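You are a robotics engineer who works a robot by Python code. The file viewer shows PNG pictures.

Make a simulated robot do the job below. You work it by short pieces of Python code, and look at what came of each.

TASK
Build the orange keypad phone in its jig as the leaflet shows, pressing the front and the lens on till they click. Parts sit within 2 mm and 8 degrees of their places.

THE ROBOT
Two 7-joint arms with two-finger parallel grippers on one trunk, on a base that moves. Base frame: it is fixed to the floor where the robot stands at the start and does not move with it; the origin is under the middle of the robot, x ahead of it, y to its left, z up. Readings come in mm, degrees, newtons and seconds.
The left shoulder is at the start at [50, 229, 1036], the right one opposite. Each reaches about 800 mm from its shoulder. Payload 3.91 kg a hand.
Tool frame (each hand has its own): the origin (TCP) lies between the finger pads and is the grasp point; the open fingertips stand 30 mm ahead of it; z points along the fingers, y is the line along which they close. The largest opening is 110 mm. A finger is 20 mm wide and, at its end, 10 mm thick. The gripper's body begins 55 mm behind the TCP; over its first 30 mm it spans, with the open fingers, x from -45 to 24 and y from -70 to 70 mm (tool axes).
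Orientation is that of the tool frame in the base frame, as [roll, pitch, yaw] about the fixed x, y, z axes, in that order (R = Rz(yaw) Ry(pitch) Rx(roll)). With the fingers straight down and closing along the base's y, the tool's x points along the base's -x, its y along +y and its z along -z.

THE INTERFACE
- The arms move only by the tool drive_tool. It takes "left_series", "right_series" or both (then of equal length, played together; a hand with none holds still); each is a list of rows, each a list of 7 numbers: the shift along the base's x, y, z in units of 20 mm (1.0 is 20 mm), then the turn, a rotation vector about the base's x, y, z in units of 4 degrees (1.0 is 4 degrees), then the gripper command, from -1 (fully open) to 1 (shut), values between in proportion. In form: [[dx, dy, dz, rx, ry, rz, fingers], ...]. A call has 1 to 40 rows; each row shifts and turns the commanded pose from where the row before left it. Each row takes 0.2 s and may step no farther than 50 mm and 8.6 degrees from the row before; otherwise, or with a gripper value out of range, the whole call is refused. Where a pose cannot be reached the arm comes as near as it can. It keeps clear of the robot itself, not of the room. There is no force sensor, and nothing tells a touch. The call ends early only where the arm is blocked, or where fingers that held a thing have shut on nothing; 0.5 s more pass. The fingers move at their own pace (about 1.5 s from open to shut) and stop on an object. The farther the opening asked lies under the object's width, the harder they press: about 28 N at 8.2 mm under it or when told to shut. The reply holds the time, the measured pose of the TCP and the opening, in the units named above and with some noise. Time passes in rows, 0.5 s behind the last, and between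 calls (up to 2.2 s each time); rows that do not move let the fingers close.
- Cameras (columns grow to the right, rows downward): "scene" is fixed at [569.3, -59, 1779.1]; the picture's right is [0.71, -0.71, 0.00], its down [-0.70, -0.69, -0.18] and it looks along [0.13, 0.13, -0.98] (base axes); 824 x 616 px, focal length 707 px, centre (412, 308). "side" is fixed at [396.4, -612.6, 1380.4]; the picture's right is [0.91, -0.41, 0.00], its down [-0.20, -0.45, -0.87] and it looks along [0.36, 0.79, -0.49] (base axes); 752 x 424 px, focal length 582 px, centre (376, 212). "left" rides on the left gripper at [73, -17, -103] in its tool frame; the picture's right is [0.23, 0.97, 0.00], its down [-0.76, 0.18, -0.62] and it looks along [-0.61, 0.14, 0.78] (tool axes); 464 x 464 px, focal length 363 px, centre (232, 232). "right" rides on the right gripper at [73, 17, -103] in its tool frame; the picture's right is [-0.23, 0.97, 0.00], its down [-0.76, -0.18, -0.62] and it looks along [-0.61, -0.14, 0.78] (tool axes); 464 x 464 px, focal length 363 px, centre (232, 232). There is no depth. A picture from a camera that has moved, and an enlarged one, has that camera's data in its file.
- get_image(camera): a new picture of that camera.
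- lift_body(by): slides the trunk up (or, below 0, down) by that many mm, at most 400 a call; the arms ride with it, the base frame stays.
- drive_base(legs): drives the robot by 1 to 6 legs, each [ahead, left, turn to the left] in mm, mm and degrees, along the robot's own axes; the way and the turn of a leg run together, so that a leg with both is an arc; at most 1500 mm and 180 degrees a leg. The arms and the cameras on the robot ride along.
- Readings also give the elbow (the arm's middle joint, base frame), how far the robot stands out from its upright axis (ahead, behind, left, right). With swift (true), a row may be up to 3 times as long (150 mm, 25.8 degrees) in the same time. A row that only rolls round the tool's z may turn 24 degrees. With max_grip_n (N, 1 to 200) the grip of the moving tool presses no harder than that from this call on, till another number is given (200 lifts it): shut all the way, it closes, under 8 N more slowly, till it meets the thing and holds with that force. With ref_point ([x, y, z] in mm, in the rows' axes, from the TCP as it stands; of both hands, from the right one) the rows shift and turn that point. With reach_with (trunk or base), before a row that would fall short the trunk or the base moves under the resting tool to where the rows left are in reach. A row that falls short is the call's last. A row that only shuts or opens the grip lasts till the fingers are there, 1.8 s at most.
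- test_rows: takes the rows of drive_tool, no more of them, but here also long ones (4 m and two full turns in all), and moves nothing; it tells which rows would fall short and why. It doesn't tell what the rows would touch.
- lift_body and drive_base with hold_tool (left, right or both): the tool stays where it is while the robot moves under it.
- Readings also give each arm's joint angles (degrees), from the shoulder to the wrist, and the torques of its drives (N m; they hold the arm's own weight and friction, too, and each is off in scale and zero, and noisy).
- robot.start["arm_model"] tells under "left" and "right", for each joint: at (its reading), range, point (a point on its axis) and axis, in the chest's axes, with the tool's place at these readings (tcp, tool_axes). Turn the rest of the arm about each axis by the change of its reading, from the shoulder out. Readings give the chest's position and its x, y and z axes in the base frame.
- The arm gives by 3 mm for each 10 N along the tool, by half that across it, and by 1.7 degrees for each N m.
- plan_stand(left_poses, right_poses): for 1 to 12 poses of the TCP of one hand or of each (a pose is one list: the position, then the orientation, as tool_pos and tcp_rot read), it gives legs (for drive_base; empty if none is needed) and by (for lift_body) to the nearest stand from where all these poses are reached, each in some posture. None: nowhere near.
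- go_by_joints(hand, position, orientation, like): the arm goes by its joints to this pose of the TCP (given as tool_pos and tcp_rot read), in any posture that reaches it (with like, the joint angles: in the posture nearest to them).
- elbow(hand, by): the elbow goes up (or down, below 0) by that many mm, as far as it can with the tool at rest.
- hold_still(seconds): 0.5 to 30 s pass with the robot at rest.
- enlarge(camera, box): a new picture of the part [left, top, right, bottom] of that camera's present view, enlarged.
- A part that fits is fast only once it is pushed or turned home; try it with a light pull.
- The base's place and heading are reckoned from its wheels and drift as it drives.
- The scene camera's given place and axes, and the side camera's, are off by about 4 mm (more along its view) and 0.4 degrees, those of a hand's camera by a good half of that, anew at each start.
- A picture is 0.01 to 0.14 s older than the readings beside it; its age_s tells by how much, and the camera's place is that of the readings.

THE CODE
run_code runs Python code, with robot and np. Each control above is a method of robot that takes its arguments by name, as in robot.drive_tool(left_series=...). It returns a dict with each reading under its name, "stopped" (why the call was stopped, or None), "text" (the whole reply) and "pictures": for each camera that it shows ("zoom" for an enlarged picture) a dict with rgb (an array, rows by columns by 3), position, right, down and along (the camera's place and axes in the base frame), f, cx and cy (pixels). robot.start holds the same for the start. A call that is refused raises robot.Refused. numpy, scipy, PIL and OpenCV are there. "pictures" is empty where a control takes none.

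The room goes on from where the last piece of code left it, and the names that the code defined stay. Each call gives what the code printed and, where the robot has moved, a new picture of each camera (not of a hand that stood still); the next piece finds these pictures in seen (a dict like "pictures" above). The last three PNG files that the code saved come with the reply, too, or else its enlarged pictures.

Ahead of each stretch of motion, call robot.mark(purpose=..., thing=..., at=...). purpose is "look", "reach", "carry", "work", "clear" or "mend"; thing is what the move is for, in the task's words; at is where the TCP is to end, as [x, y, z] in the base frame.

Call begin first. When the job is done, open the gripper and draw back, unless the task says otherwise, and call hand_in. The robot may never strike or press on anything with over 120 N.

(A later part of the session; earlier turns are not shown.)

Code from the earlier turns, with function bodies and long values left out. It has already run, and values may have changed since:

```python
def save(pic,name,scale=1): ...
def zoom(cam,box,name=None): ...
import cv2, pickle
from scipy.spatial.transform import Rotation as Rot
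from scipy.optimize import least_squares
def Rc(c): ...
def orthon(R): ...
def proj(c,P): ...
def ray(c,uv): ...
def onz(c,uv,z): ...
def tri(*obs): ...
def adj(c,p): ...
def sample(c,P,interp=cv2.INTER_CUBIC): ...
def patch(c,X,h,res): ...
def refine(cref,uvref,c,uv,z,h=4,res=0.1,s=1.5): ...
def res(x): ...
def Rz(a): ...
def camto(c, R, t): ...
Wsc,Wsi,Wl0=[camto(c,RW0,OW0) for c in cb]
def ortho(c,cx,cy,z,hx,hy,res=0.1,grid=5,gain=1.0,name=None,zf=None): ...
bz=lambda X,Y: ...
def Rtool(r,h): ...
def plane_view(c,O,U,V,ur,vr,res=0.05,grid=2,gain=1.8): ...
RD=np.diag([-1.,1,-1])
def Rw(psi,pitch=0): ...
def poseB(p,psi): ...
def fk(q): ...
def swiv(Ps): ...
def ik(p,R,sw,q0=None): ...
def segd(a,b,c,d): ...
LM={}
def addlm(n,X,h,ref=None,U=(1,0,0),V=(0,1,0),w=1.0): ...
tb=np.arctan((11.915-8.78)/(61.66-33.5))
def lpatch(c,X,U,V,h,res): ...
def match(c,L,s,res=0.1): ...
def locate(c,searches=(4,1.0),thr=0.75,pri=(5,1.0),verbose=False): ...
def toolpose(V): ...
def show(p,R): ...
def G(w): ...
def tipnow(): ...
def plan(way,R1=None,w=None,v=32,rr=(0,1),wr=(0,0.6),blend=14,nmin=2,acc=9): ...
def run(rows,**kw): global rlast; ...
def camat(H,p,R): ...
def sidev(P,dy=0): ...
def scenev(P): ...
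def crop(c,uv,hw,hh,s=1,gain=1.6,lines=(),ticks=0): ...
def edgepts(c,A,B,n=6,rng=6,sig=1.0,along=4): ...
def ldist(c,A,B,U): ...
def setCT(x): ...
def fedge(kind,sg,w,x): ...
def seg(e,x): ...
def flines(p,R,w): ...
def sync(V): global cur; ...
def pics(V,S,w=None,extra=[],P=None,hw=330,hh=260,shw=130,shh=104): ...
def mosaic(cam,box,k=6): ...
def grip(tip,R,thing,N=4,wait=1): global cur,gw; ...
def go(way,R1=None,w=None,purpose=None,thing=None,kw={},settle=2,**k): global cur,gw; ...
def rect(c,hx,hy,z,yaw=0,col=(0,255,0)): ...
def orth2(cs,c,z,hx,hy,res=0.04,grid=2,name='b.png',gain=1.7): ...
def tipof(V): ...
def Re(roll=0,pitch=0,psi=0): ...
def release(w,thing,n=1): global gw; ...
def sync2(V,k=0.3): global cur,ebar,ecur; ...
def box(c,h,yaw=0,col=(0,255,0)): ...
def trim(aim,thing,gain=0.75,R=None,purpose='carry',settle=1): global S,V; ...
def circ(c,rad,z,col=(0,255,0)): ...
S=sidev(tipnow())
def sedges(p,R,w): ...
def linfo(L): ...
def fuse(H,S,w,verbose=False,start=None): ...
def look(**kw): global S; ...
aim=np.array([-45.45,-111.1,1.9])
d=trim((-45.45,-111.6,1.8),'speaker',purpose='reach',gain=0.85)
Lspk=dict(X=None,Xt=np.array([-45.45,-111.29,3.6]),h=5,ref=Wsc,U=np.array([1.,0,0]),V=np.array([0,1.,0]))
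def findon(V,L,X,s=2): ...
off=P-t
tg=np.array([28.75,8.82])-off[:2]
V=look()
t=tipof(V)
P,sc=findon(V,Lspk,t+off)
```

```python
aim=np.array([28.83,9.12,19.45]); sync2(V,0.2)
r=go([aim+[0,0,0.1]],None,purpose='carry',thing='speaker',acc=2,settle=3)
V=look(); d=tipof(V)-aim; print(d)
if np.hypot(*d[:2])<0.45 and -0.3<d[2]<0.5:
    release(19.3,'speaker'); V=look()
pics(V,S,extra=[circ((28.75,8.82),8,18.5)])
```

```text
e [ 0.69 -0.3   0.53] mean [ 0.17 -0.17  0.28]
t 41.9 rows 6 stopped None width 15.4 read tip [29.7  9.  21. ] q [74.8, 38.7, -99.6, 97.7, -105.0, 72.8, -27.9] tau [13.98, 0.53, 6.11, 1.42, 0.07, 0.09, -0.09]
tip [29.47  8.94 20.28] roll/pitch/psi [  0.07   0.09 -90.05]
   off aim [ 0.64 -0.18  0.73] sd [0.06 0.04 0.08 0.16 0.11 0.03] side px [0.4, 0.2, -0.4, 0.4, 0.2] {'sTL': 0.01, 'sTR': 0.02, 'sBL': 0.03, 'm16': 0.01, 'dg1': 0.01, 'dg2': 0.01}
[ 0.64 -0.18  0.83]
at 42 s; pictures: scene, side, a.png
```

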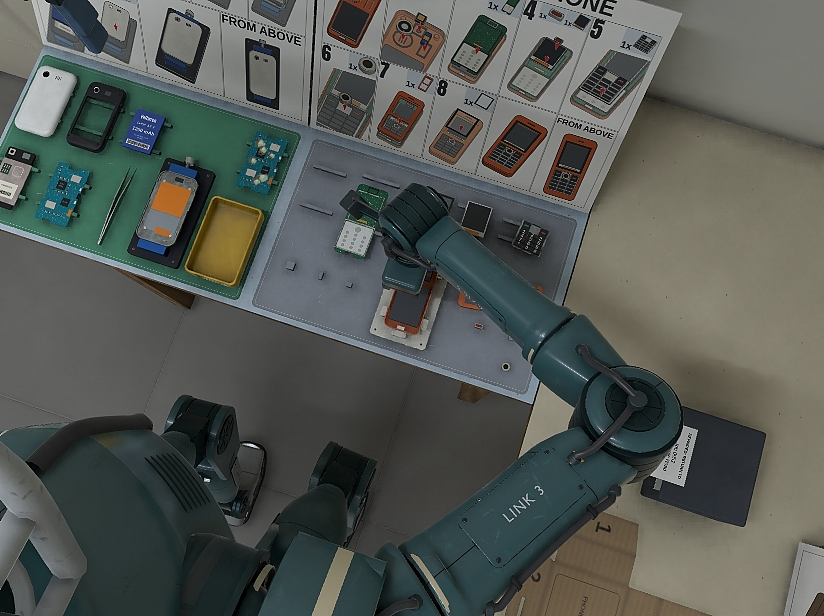

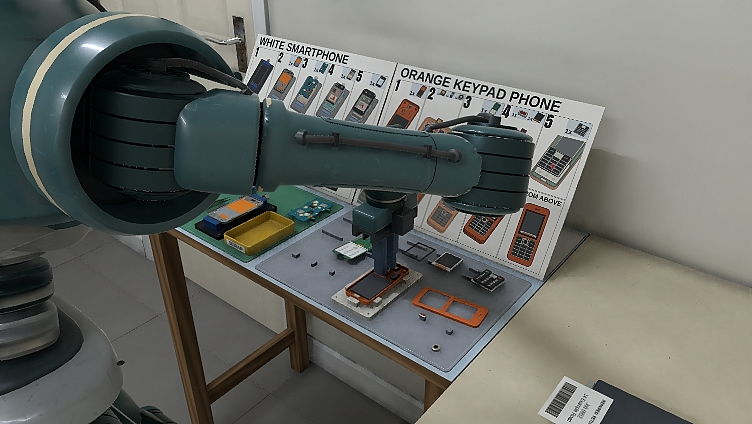

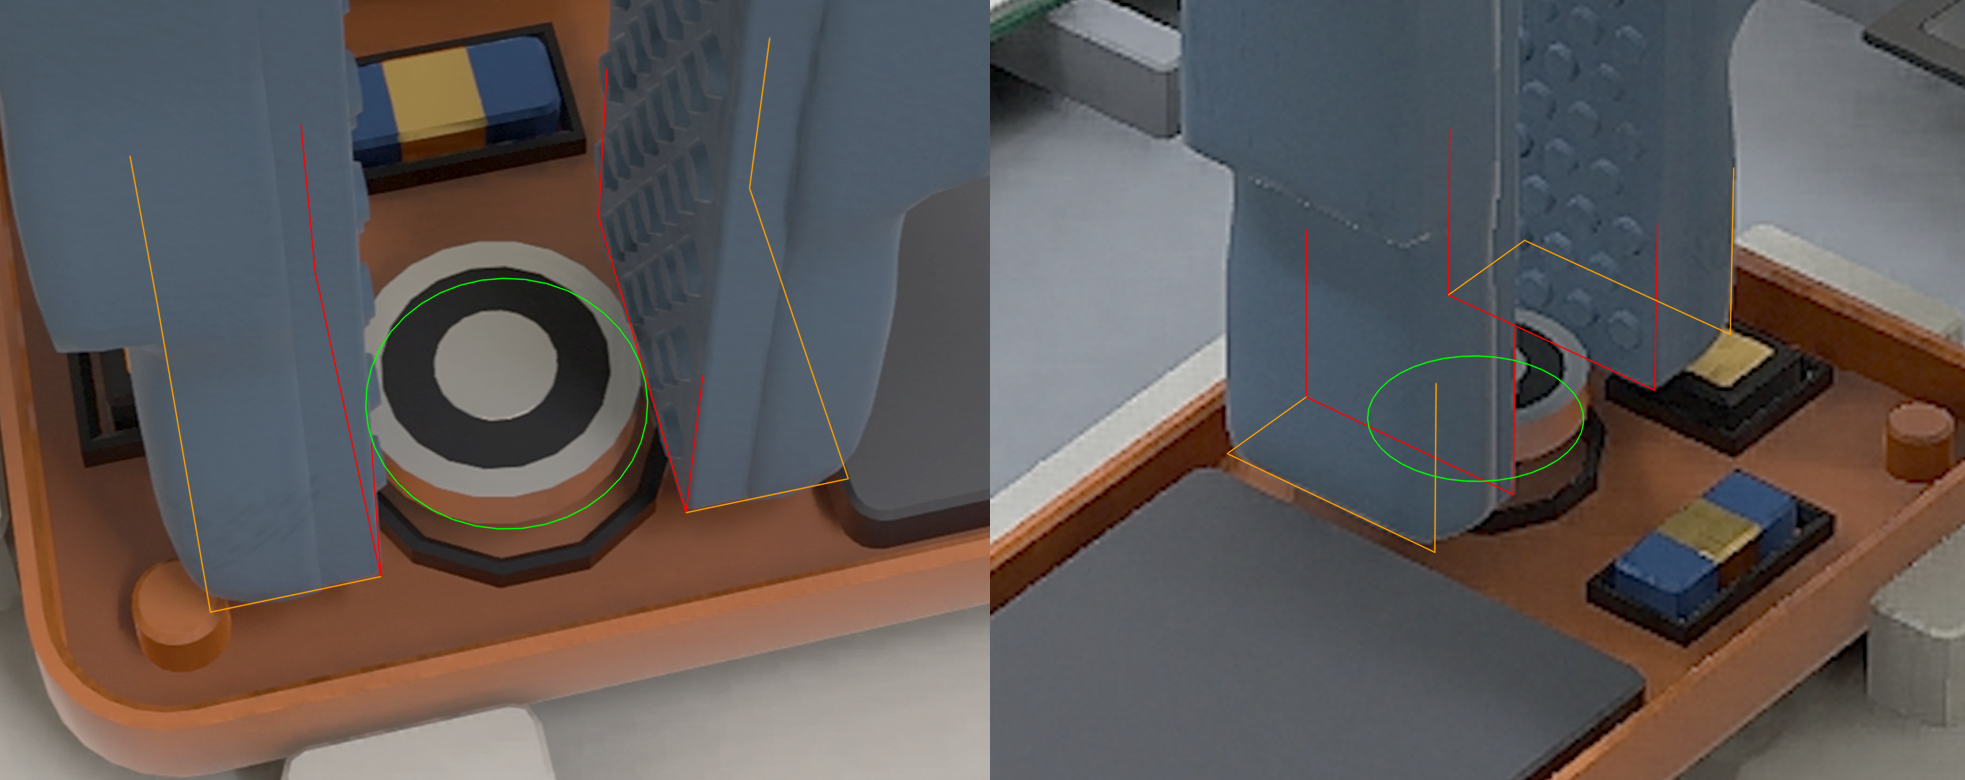

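```python
d=trim(aim,'speaker',gain=0.75)
if np.hypot(*d[:2])<0.5 and -0.35<d[2]<0.6:
    release(19.3,'speaker'); V=look()
pics(V,S,extra=[circ((28.75,8.82),8,18.5)])
```

```text
e [ 0.91 -0.38  1.06] mean [ 0.32 -0.21  0.44]
t 42.8 rows 3 stopped None width 15.4 read tip [29.3  7.8 21.7] q [74.7, 38.8, -99.7, 97.8, -105.1, 72.7, -27.8] tau [13.66, 1.34, 5.67, 1.78, 0.04, 0.08, -0.07]
tip [29.02  9.   19.32] roll/pitch/psi [  0.06   0.1  -90.04]
   off aim [ 0.03 -0.07 -0.34] sd [0.06 0.04 0.08 0.16 0.11 0.03] side px [0.2, 0.3, -0.7, 0.8, 0.2] {'sTL': 0.02, 'sTR': 0.02, 'sBL': 0.03, 'm16': 0.01, 'dg1': 0.01, 'dg2': 0.05}
   from wanted [ 0.19 -0.12 -0.13]
t 43.4 rows 1 stopped None width 19.4 read tip [29.   7.7 21.6] q [74.6, 38.8, -99.7, 97.8, -105.1, 72.7, -27.8] tau [14.01, 1.31, 6.1, 1.5, 0.05, 0.1, -0.1]
tip [28.42  8.68 19.2 ] roll/pitch/psi [  0.05   0.08 -90.04]
   off aim [-0.57 -0.39 -0.46] sd [0.06 0.04 0.07 0.15 0.11 0.03] side px [-0.4, -0.0, -0.6, 0.8, 0.2] {'sTL': 0.02, 'sTR': 0.02, 'sBL': 0.04, 'm16': 0.02, 'dg1': 0.02, 'dg2': 0.03}
at 43 s; pictures: scene, right, side, a.png
```

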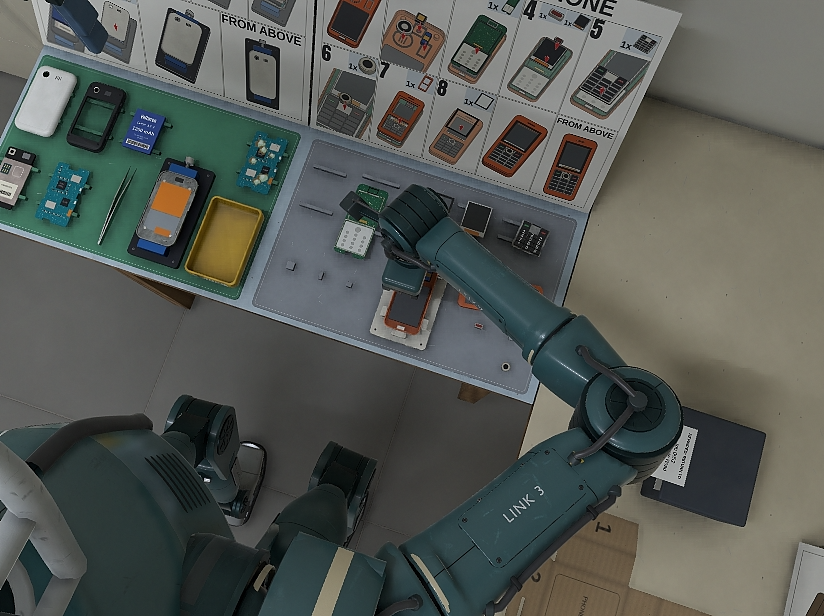

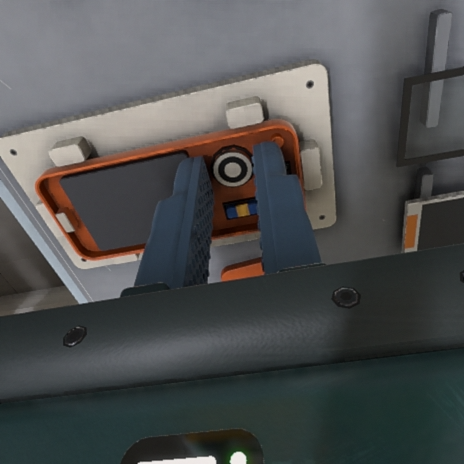

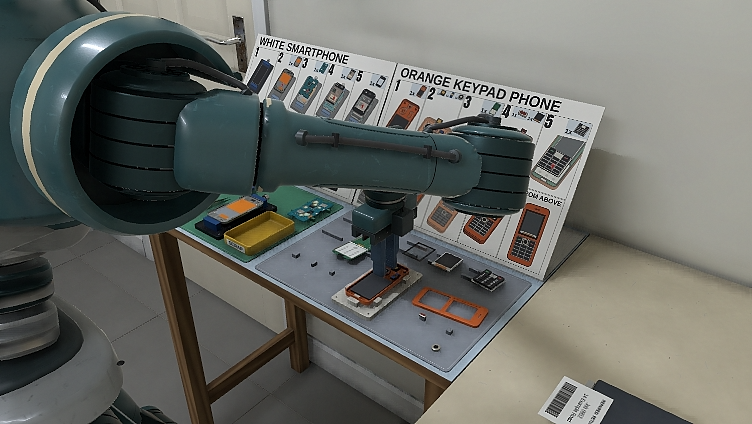

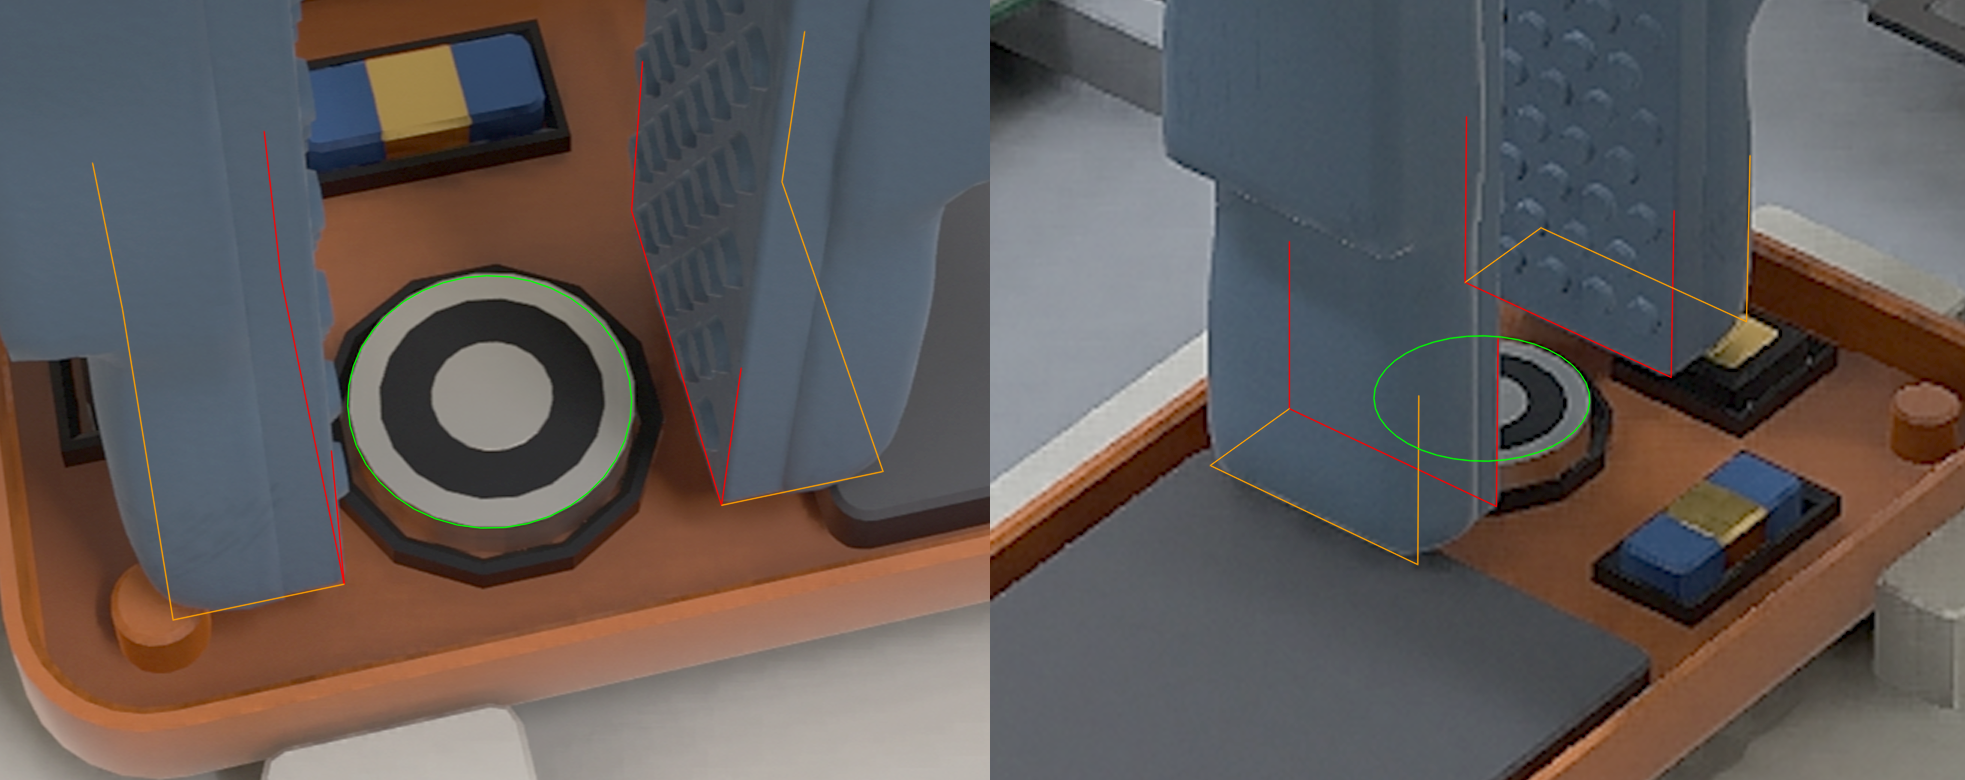

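```python
Rb=Rot.from_euler('xyz',[0,np.degrees(tb),-0.5],degrees=True).as_matrix()
Cb=np.array([76.1,101.97,bz(76.1,0)-0.08])
aim=Cb+Rb@[3.7,0,-1.4]; print(aim)
sync2(V,0.0); t=tipnow()
r=go([(t[0],t[1],42),aim+Rb@[0,0,36],aim+Rb@[0,0,1.0]],Rb@RD,w=54,wr=(0.25,0.7),rr=(0.1,0.9),purpose='reach',thing='circuit board',acc=6,settle=4)
def outline(C,R,hx,hy,z=0,col=(0,255,0)): return ([C+R@np.array([a*hx,b*hy,z]) for a,b in[(1,1),(1,-1),(-1,-1),(-1,1),(1,1)]],col)
V=look(); pics(V,S,extra=[outline(Cb,Rb,55,23)],hw=560,hh=440,shw=190,shh=150); print(Rb.T@(tipof(V)-Cb))
SJ=sidev((0,0,18)); save(crop(SJ,(376,212),230,160,s=4),'b.png')
```

```text
[ 79.62 101.94   5.29]
   e [ 0.34 -0.77  0.6 ] mean [ 0.32 -0.33  0.47]
t 48.5 rows 25 stopped None width 54.4 read tip [ 82.8 102.5   7.3] q [74.5, 15.4, -99.0, 67.9, -94.0, 76.3, -126.1] tau [16.51, 0.07, 5.64, 1.16, 0.19, 0.19, -0.05]
tip [ 81.49 102.35   6.67] roll/pitch/psi [-0.16  6.58 -0.3 ]
   off aim [1.75 0.42 0.39] sd [0.03 0.03 0.07 0.07 0.16 0.04] side px [0.1, -0.4, 0.7, -0.5, -0.1] {'sTL': 0.01, 'm11': 0.01, 'bdot': 0.01, 'bd1': 0.02, 'bd3': 0.0, 'bs1': 0.04, 'bs2': 0.06, 'bs3': 0.03, 'bs4': 0.13, 'bd4': 0.03}
[5.4  0.43 0.18]
at 49 s; pictures: scene, right, side, a.png, b.png
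```

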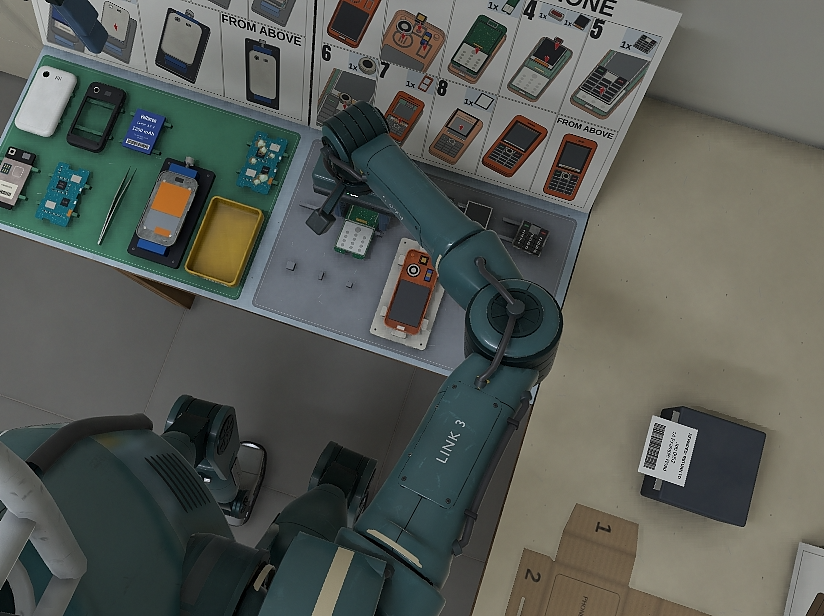

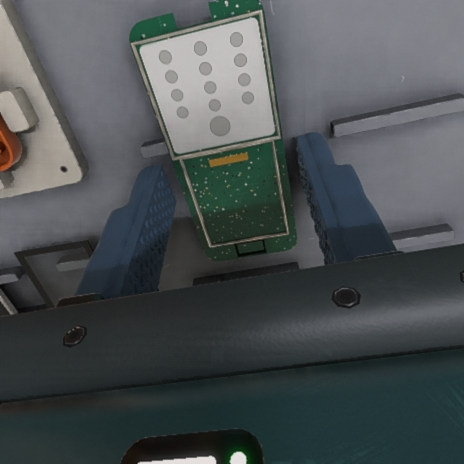

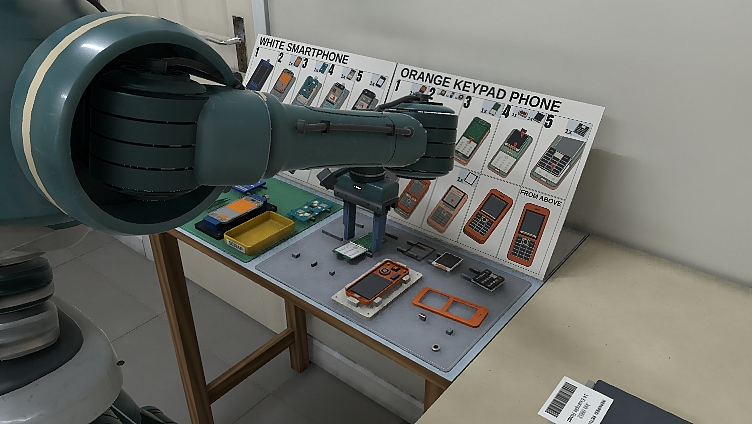

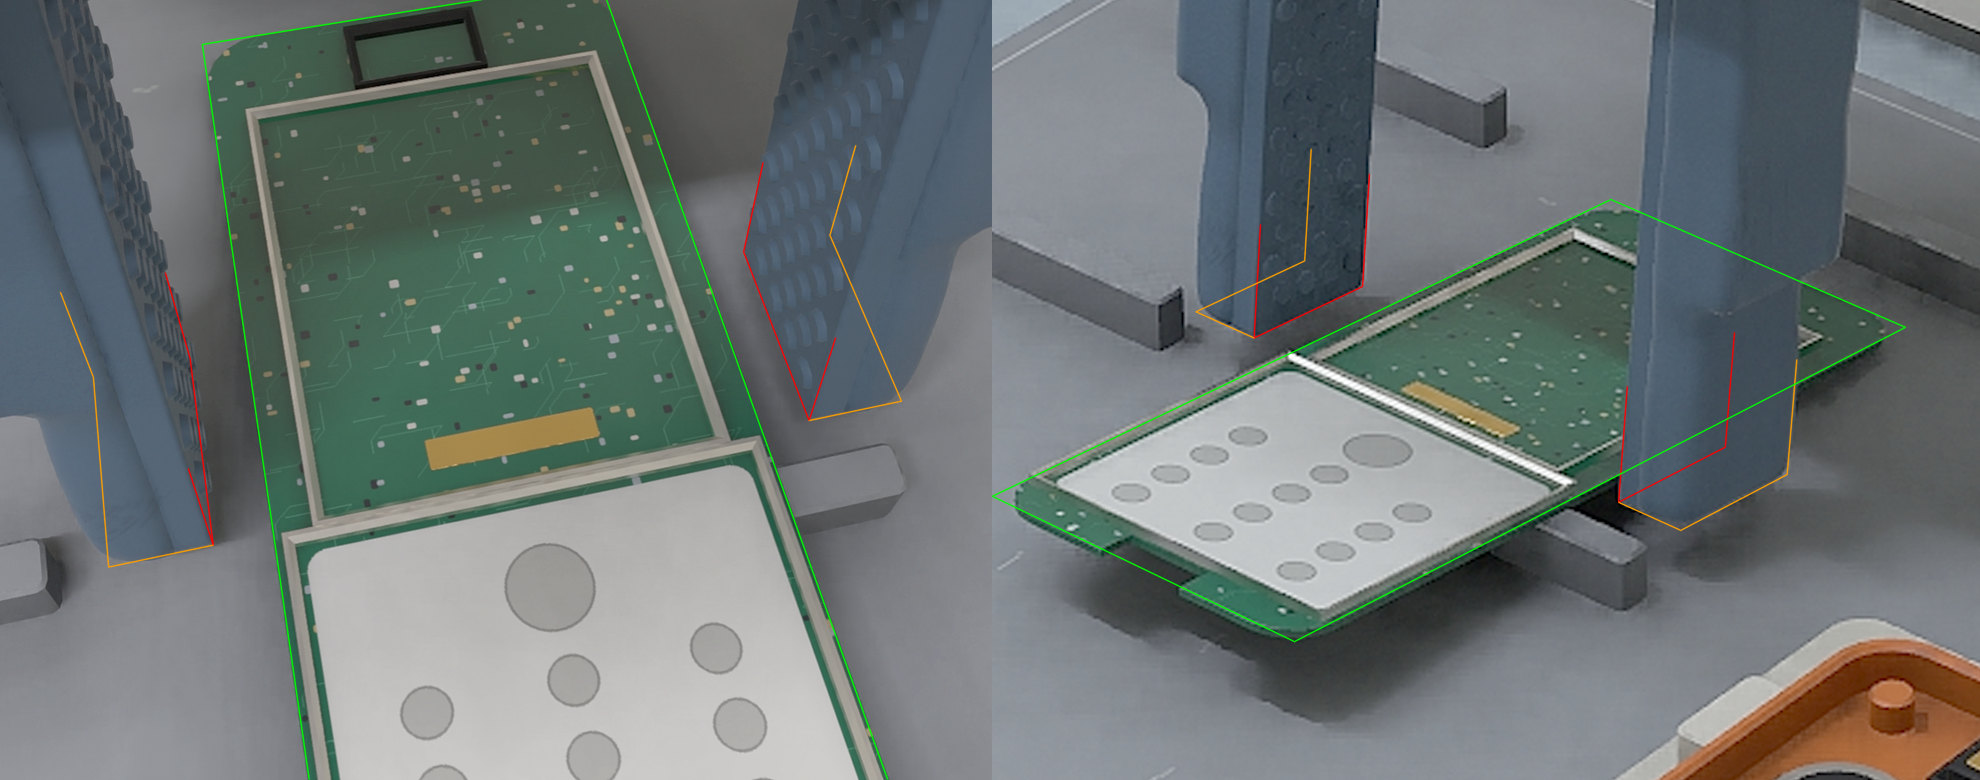

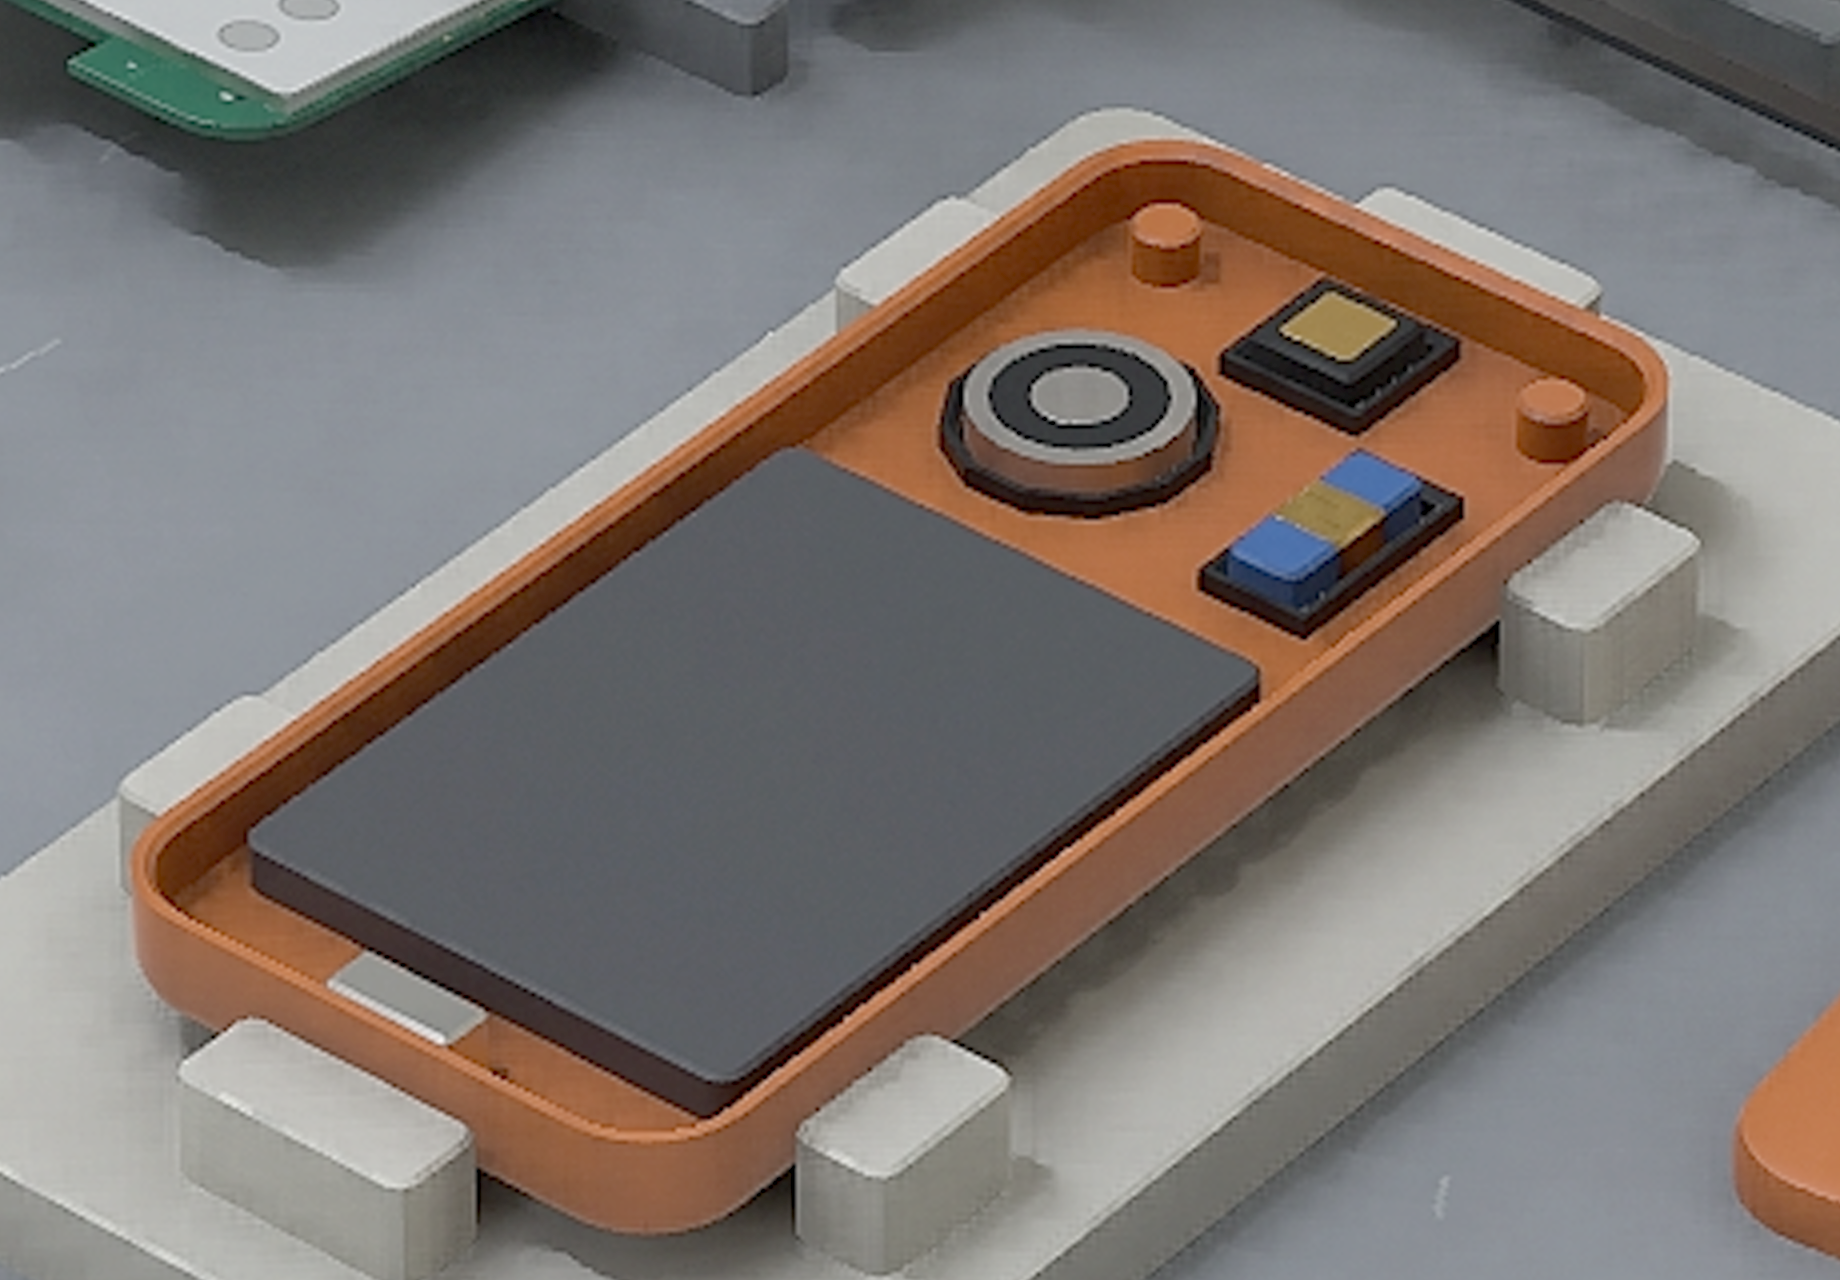

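```python
Vb=V
# board marks in the board's own frame
BM={}
for n,(x_,y_,h) in {'a':(-14.5,0,5),'b':(-42.8,12.6,3),'c':(-42.8,-12.6,3),'d':(-23,12.6,3),'e':(-23,-12.6,3),'f':(11,-12,3.5),'g':(28.5,-3,3.5),'h':(39,-11,3.5),'i':(36,9,3.5),'j':(7,5,3.5),'k':(-51.5,14,2.8),'l':(49,-14,3),'m':(49,18,3.5)}.items():
    BM[n]=dict(b=np.array([x_,y_,0.05]),Xt=Cb+Rb@[x_,y_,0.05],h=h,ref=Vb,U=Rb[:,0],V=Rb[:,1])
def match2(c,L,X,U,Vv,s,res=0.1,blur=0):
    uv=proj(c,X); H,W=c['rgb'].shape[:2]
    if not(10<uv[0]<W-10 and 10<uv[1]<H-10): return None,0
    A=lpatch(L['ref'],L['Xt'],L['U'],L['V'],L['h'],res); B=lpatch(c,X,U,Vv,L['h']+s,res)
    m=cv2.matchTemplate(B,A,cv2.TM_CCOEFF_NORMED); j,i=np.unravel_index(m.argmax(),m.shape); n=(m.shape[0]-1)/2
    if not(0<i<m.shape[1]-1 and 0<j<m.shape[0]-1): return None,0
    di=0.5*(m[j,i-1]-m[j,i+1])/(m[j,i-1]-2*m[j,i]+m[j,i+1]-1e-9); dj=0.5*(m[j-1,i]-m[j+1,i])/(m[j-1,i]-2*m[j,i]+m[j+1,i]-1e-9)
    return proj(c,X+(i+di-n)*res*U+(j+dj-n)*res*Vv),float(m.max())
def track(M,C,R,cams,s0=2.5,thr=0.7,name='part'):
    x=np.zeros(6); P=lambda x:(C+x[:3],Rot.from_rotvec(np.radians(x[3:])).as_matrix()@R)
    for s in(s0,0.8):
        C1,R1=P(x); ob=[]
        for i,c in enumerate(cams):
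            for k,L in M.items():
                uv,sc=match2(c,L,C1+R1@L['b'],R1[:,0],R1[:,1],s)
                if sc>thr: ob.append((i,k,uv))
        def f(x):
            C1,R1=P(x); return np.r_[np.concatenate([(proj(cams[i],C1+R1@M[k]['b'])-uv)*np.linalg.norm(C1-cams[i]['position'])/cams[i]['f']/0.07 for i,k,uv in ob]),x[:3]/3,x[3:]/3]
        x=least_squares(f,x,loss='soft_l1').x
    C1,R1=P(x); e=np.abs(f(x)[:-6])*0.07
    print(name,'at',C1.round(2),'rpy',Rot.from_matrix(R1).as_euler('xyz',degrees=True).round(2),'n',[sum(o[0]==i for o in ob) for i in range(len(cams))],'err %.2f %.2f'%(np.median(e),e.max()))
    return C1,R1
aim=Cb+Rb@[5,0,-1.35]
d=trim(aim,'circuit board',gain=0.9,purpose='reach',R=Rb@RD,settle=4); q=Rb.T@(tipof(V)-Cb); print(q)
if -1.9<q[2]<-1.0 and abs(q[1])<1:
    for k in list(LM):
        if k[:2] in('bd','bs'): LM.pop(k)
    grip(None,None,'circuit board'); V=look(); Cn,Rn=track(BM,Cb,Rb,[V,S],name='board')
pics(V,S,extra=[outline(Cb,Rb,55,23)],hw=560,hh=440,shw=190,shh=150)
```

```text
e [2.08 0.09 0.85] mean [ 0.67 -0.24  0.55]
t 49.8 rows 6 stopped None width 54.4 read tip [ 80.4 101.3   5.7] q [74.4, 15.6, -99.1, 68.2, -94.1, 76.1, -126.1] tau [16.65, -0.8, 5.72, 0.91, 0.15, 0.2, -0.09]
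tip [ 80.58 100.81   5.41] roll/pitch/psi [-0.15  6.59 -0.32]
   off aim [-0.39 -1.16  0.06] sd [0.03 0.03 0.07 0.07 0.12 0.04] side px [0.0, -0.2, 0.3, -0.6, -0.0] {'sTL': 0.01, 'm11': 0.01, 'm13': 0.06, 'bdot': 0.0, 'bd1': 0.02, 'bd3': 0.0, 'bs1': 0.05, 'bs2': 0.07, 'bs3': 0.04, 'bs4': 0.13, 'bd4': 0.04}
   from wanted [-0.34 -1.12  0.21]
[ 4.65 -1.12 -1.18]
at 50 s; pictures: scene, side, a.png
```

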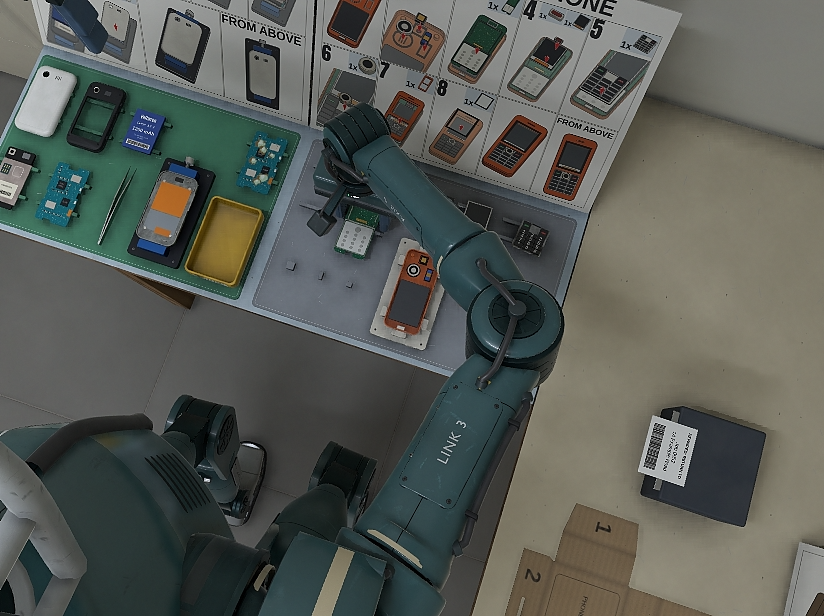

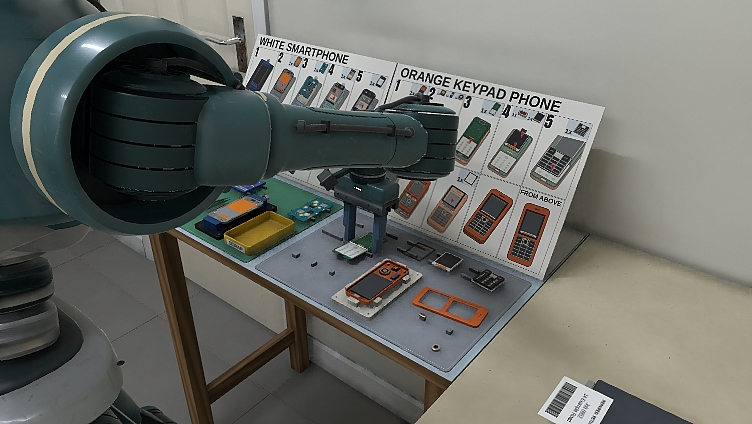

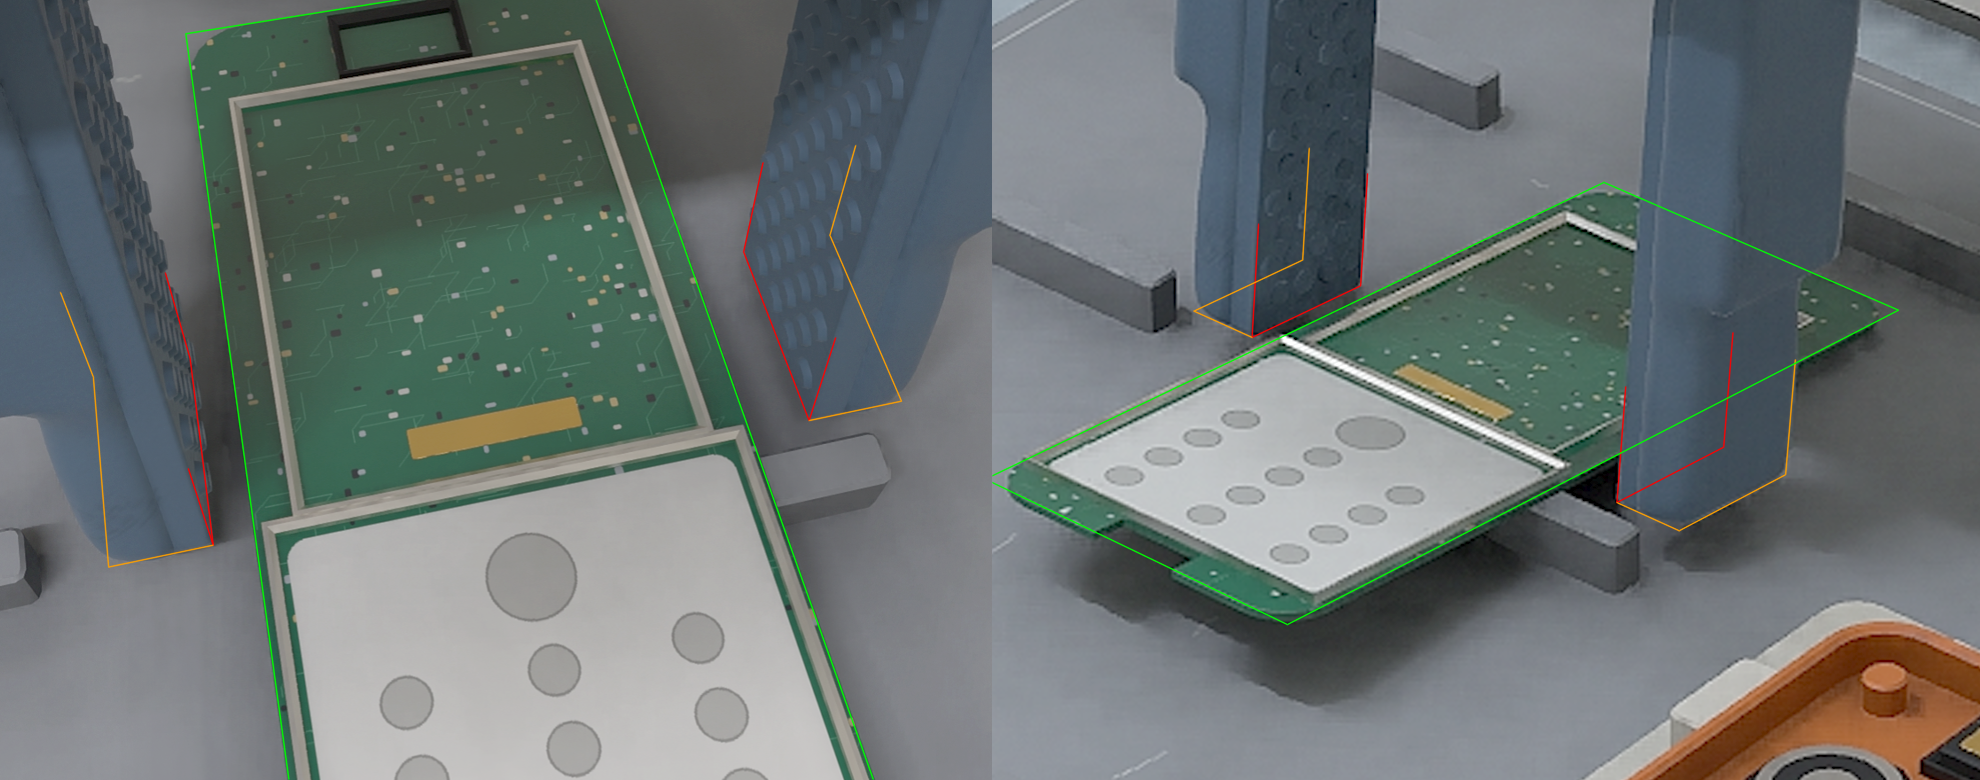

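```python
aim=Cb+Rb@[4.7,0,-1.6]
d=trim(aim,'circuit board',gain=0.6,purpose='reach',settle=3); q=Rb.T@(tipof(V)-Cb); print(q)
if -2.1<q[2]<-1.0 and abs(q[1])<1.3:
    for k in list(LM):
        if k[:2] in('bd','bs'): LM.pop(k)
    grip(None,None,'circuit board',N=5); V=look(); Cn,Rn=track(BM,Cb,Rb,[V,S],name='board')
pics(V,S,extra=[outline(Cb,Rb,55,23)],hw=560,hh=440,shw=190,shh=150)
```

```text
e [ 1.68 -1.07  0.92] mean [ 0.88 -0.41  0.62]
t 50.9 rows 5 stopped None width 54.4 read tip [ 80.4 101.8   5.8] q [74.3, 15.6, -99.1, 68.1, -94.2, 76.0, -126.1] tau [16.4, -0.06, 5.69, 1.01, 0.15, 0.19, -0.05]
tip [ 80.55 101.     4.33] roll/pitch/psi [-0.18  6.62 -0.31]
   off aim [-0.04 -0.49 -0.82] sd [0.04 0.04 0.09 0.08 0.14 0.04] side px [2.0, -0.1, 0.8, -0.7, 0.6] {'sTL': 0.01, 'm11': 0.05, 'bdot': 0.01, 'bd1': 0.01, 'bd3': 0.02, 'bs1': 0.05, 'bs2': 0.08, 'bs3': 0.04, 'bs4': 0.09, 'bd4': 0.05}
   from wanted [-0.04 -0.93 -0.65]
[ 4.74 -0.94 -2.25]
at 51 s; pictures: scene, side, a.png
```

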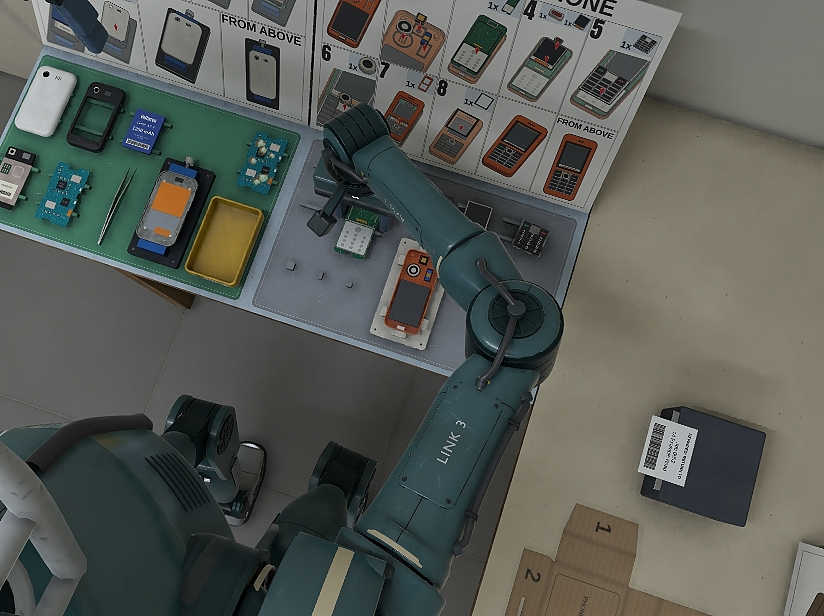

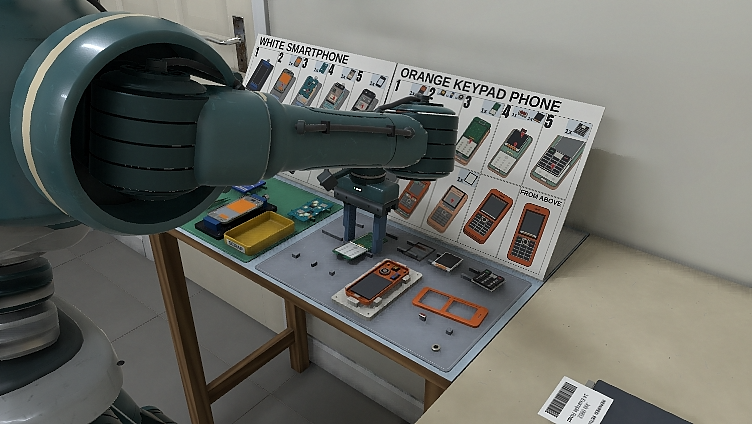

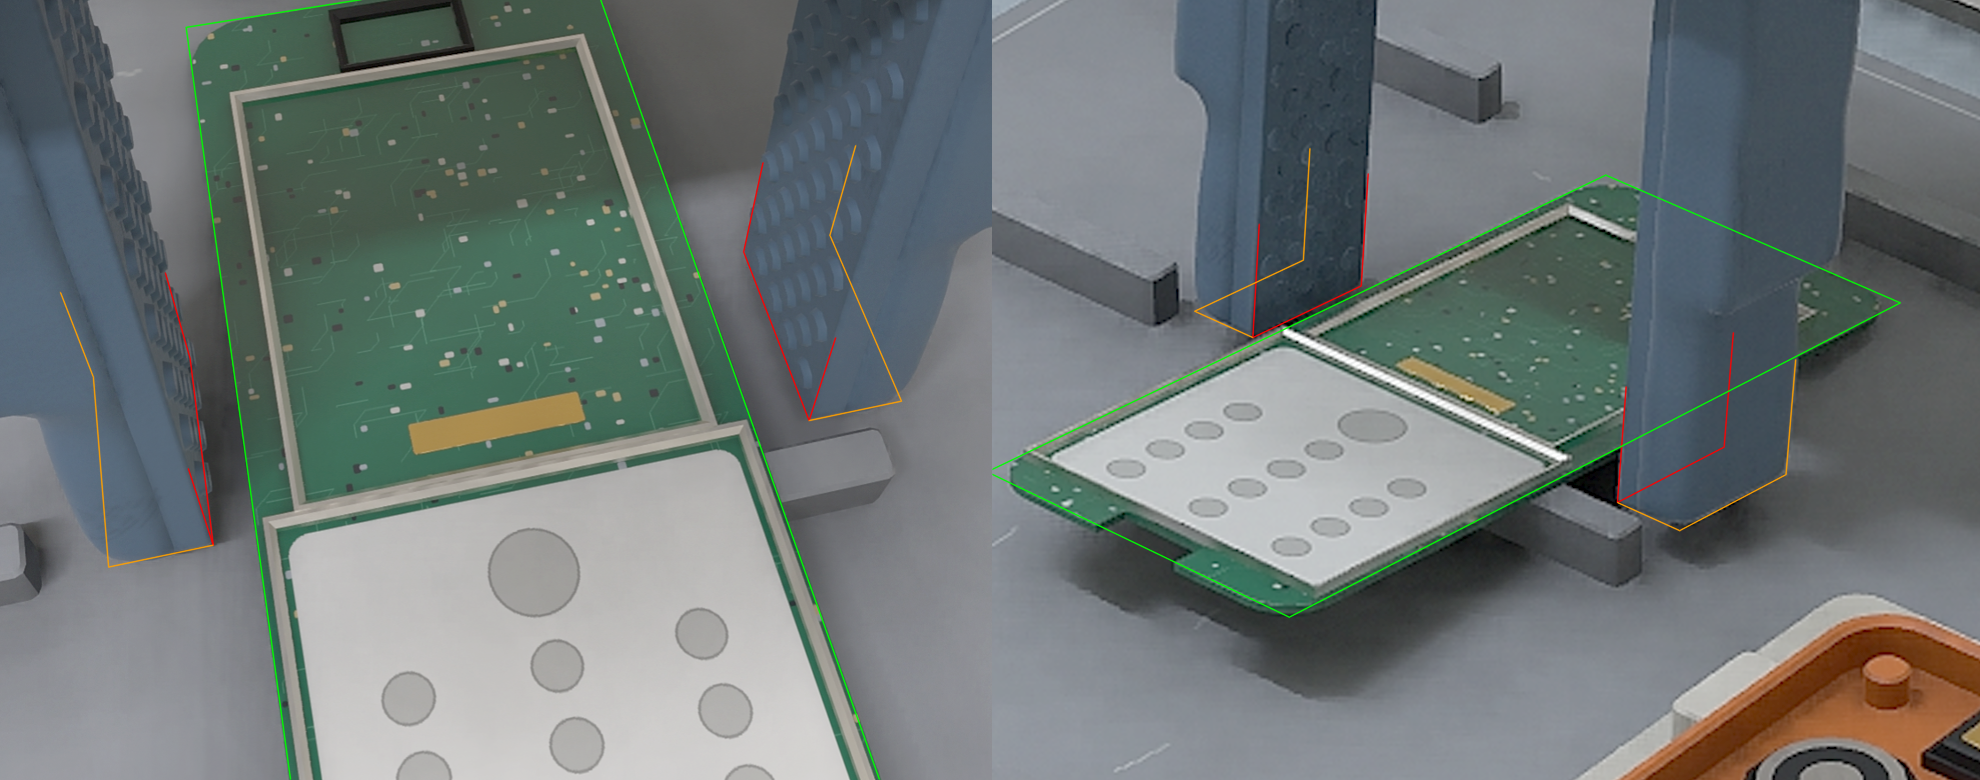

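```python
for k in list(LM):
    if k[:2] in('bd','bs'): LM.pop(k)
grip(None,None,'circuit board',N=5); V=look(); Cn,Rn=track(BM,Cb,Rb,[V,S],name='board')
def inhand(V,C,R):
    p,Rt=toolpose(V); return Rt.T@(C-tipof(V)),Rt.T@R
def fromhand(V,ih):
    p,Rt=toolpose(V); return tipof(V)+Rt@ih[0],Rt@ih[1]
def handfor(ih,C,R):
    Rt=R@ih[1].T; return np.array(C)-Rt@ih[0],Rt
ih=inhand(V,Cn,Rn); print(ih[0],Rot.from_matrix(RD@ih[1]).as_euler('xyz',degrees=True))
pics(V,S,extra=[outline(Cn,Rn,55,23)],hw=560,hh=440,shw=190,shh=150)
CJ=scenev((0,0,18)); SJ=sidev((0,0,18))
save(np.hstack([ortho(c,0,0,20.0,60,28,res=0.08,grid=5,gain=1.6) for c in (CJ,SJ)]),'b.png')
```

```text
t 52.4 rows 1 stopped None width 46.0 read tip [ 80.3 102.3   5.8] q [74.3, 15.7, -99.1, 68.5, -94.4, 75.7, -125.4] tau [16.55, -0.08, 5.66, 1.01, 0.18, 0.18, -0.06]
tip [ 80.51 101.66   4.33] roll/pitch/psi [-0.09  6.49 -0.72]
   off aim [-0.08  0.18 -0.82] sd [0.1  0.08 0.11 0.17 0.31 0.1 ] side px [0.5, -0.3, 0.5, -0.2, -0.1] {'sTL': 0.01, 'm11': 0.02}
board at [ 76.12 101.72   7.15] rpy [-0.56  6.4  -0.57] n [13, 7] err 0.02 0.11
[ 4.68 -0.   -2.31] [-0.48 -0.09  0.14]
at 52 s; pictures: scene, right, side, a.png, b.png
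```

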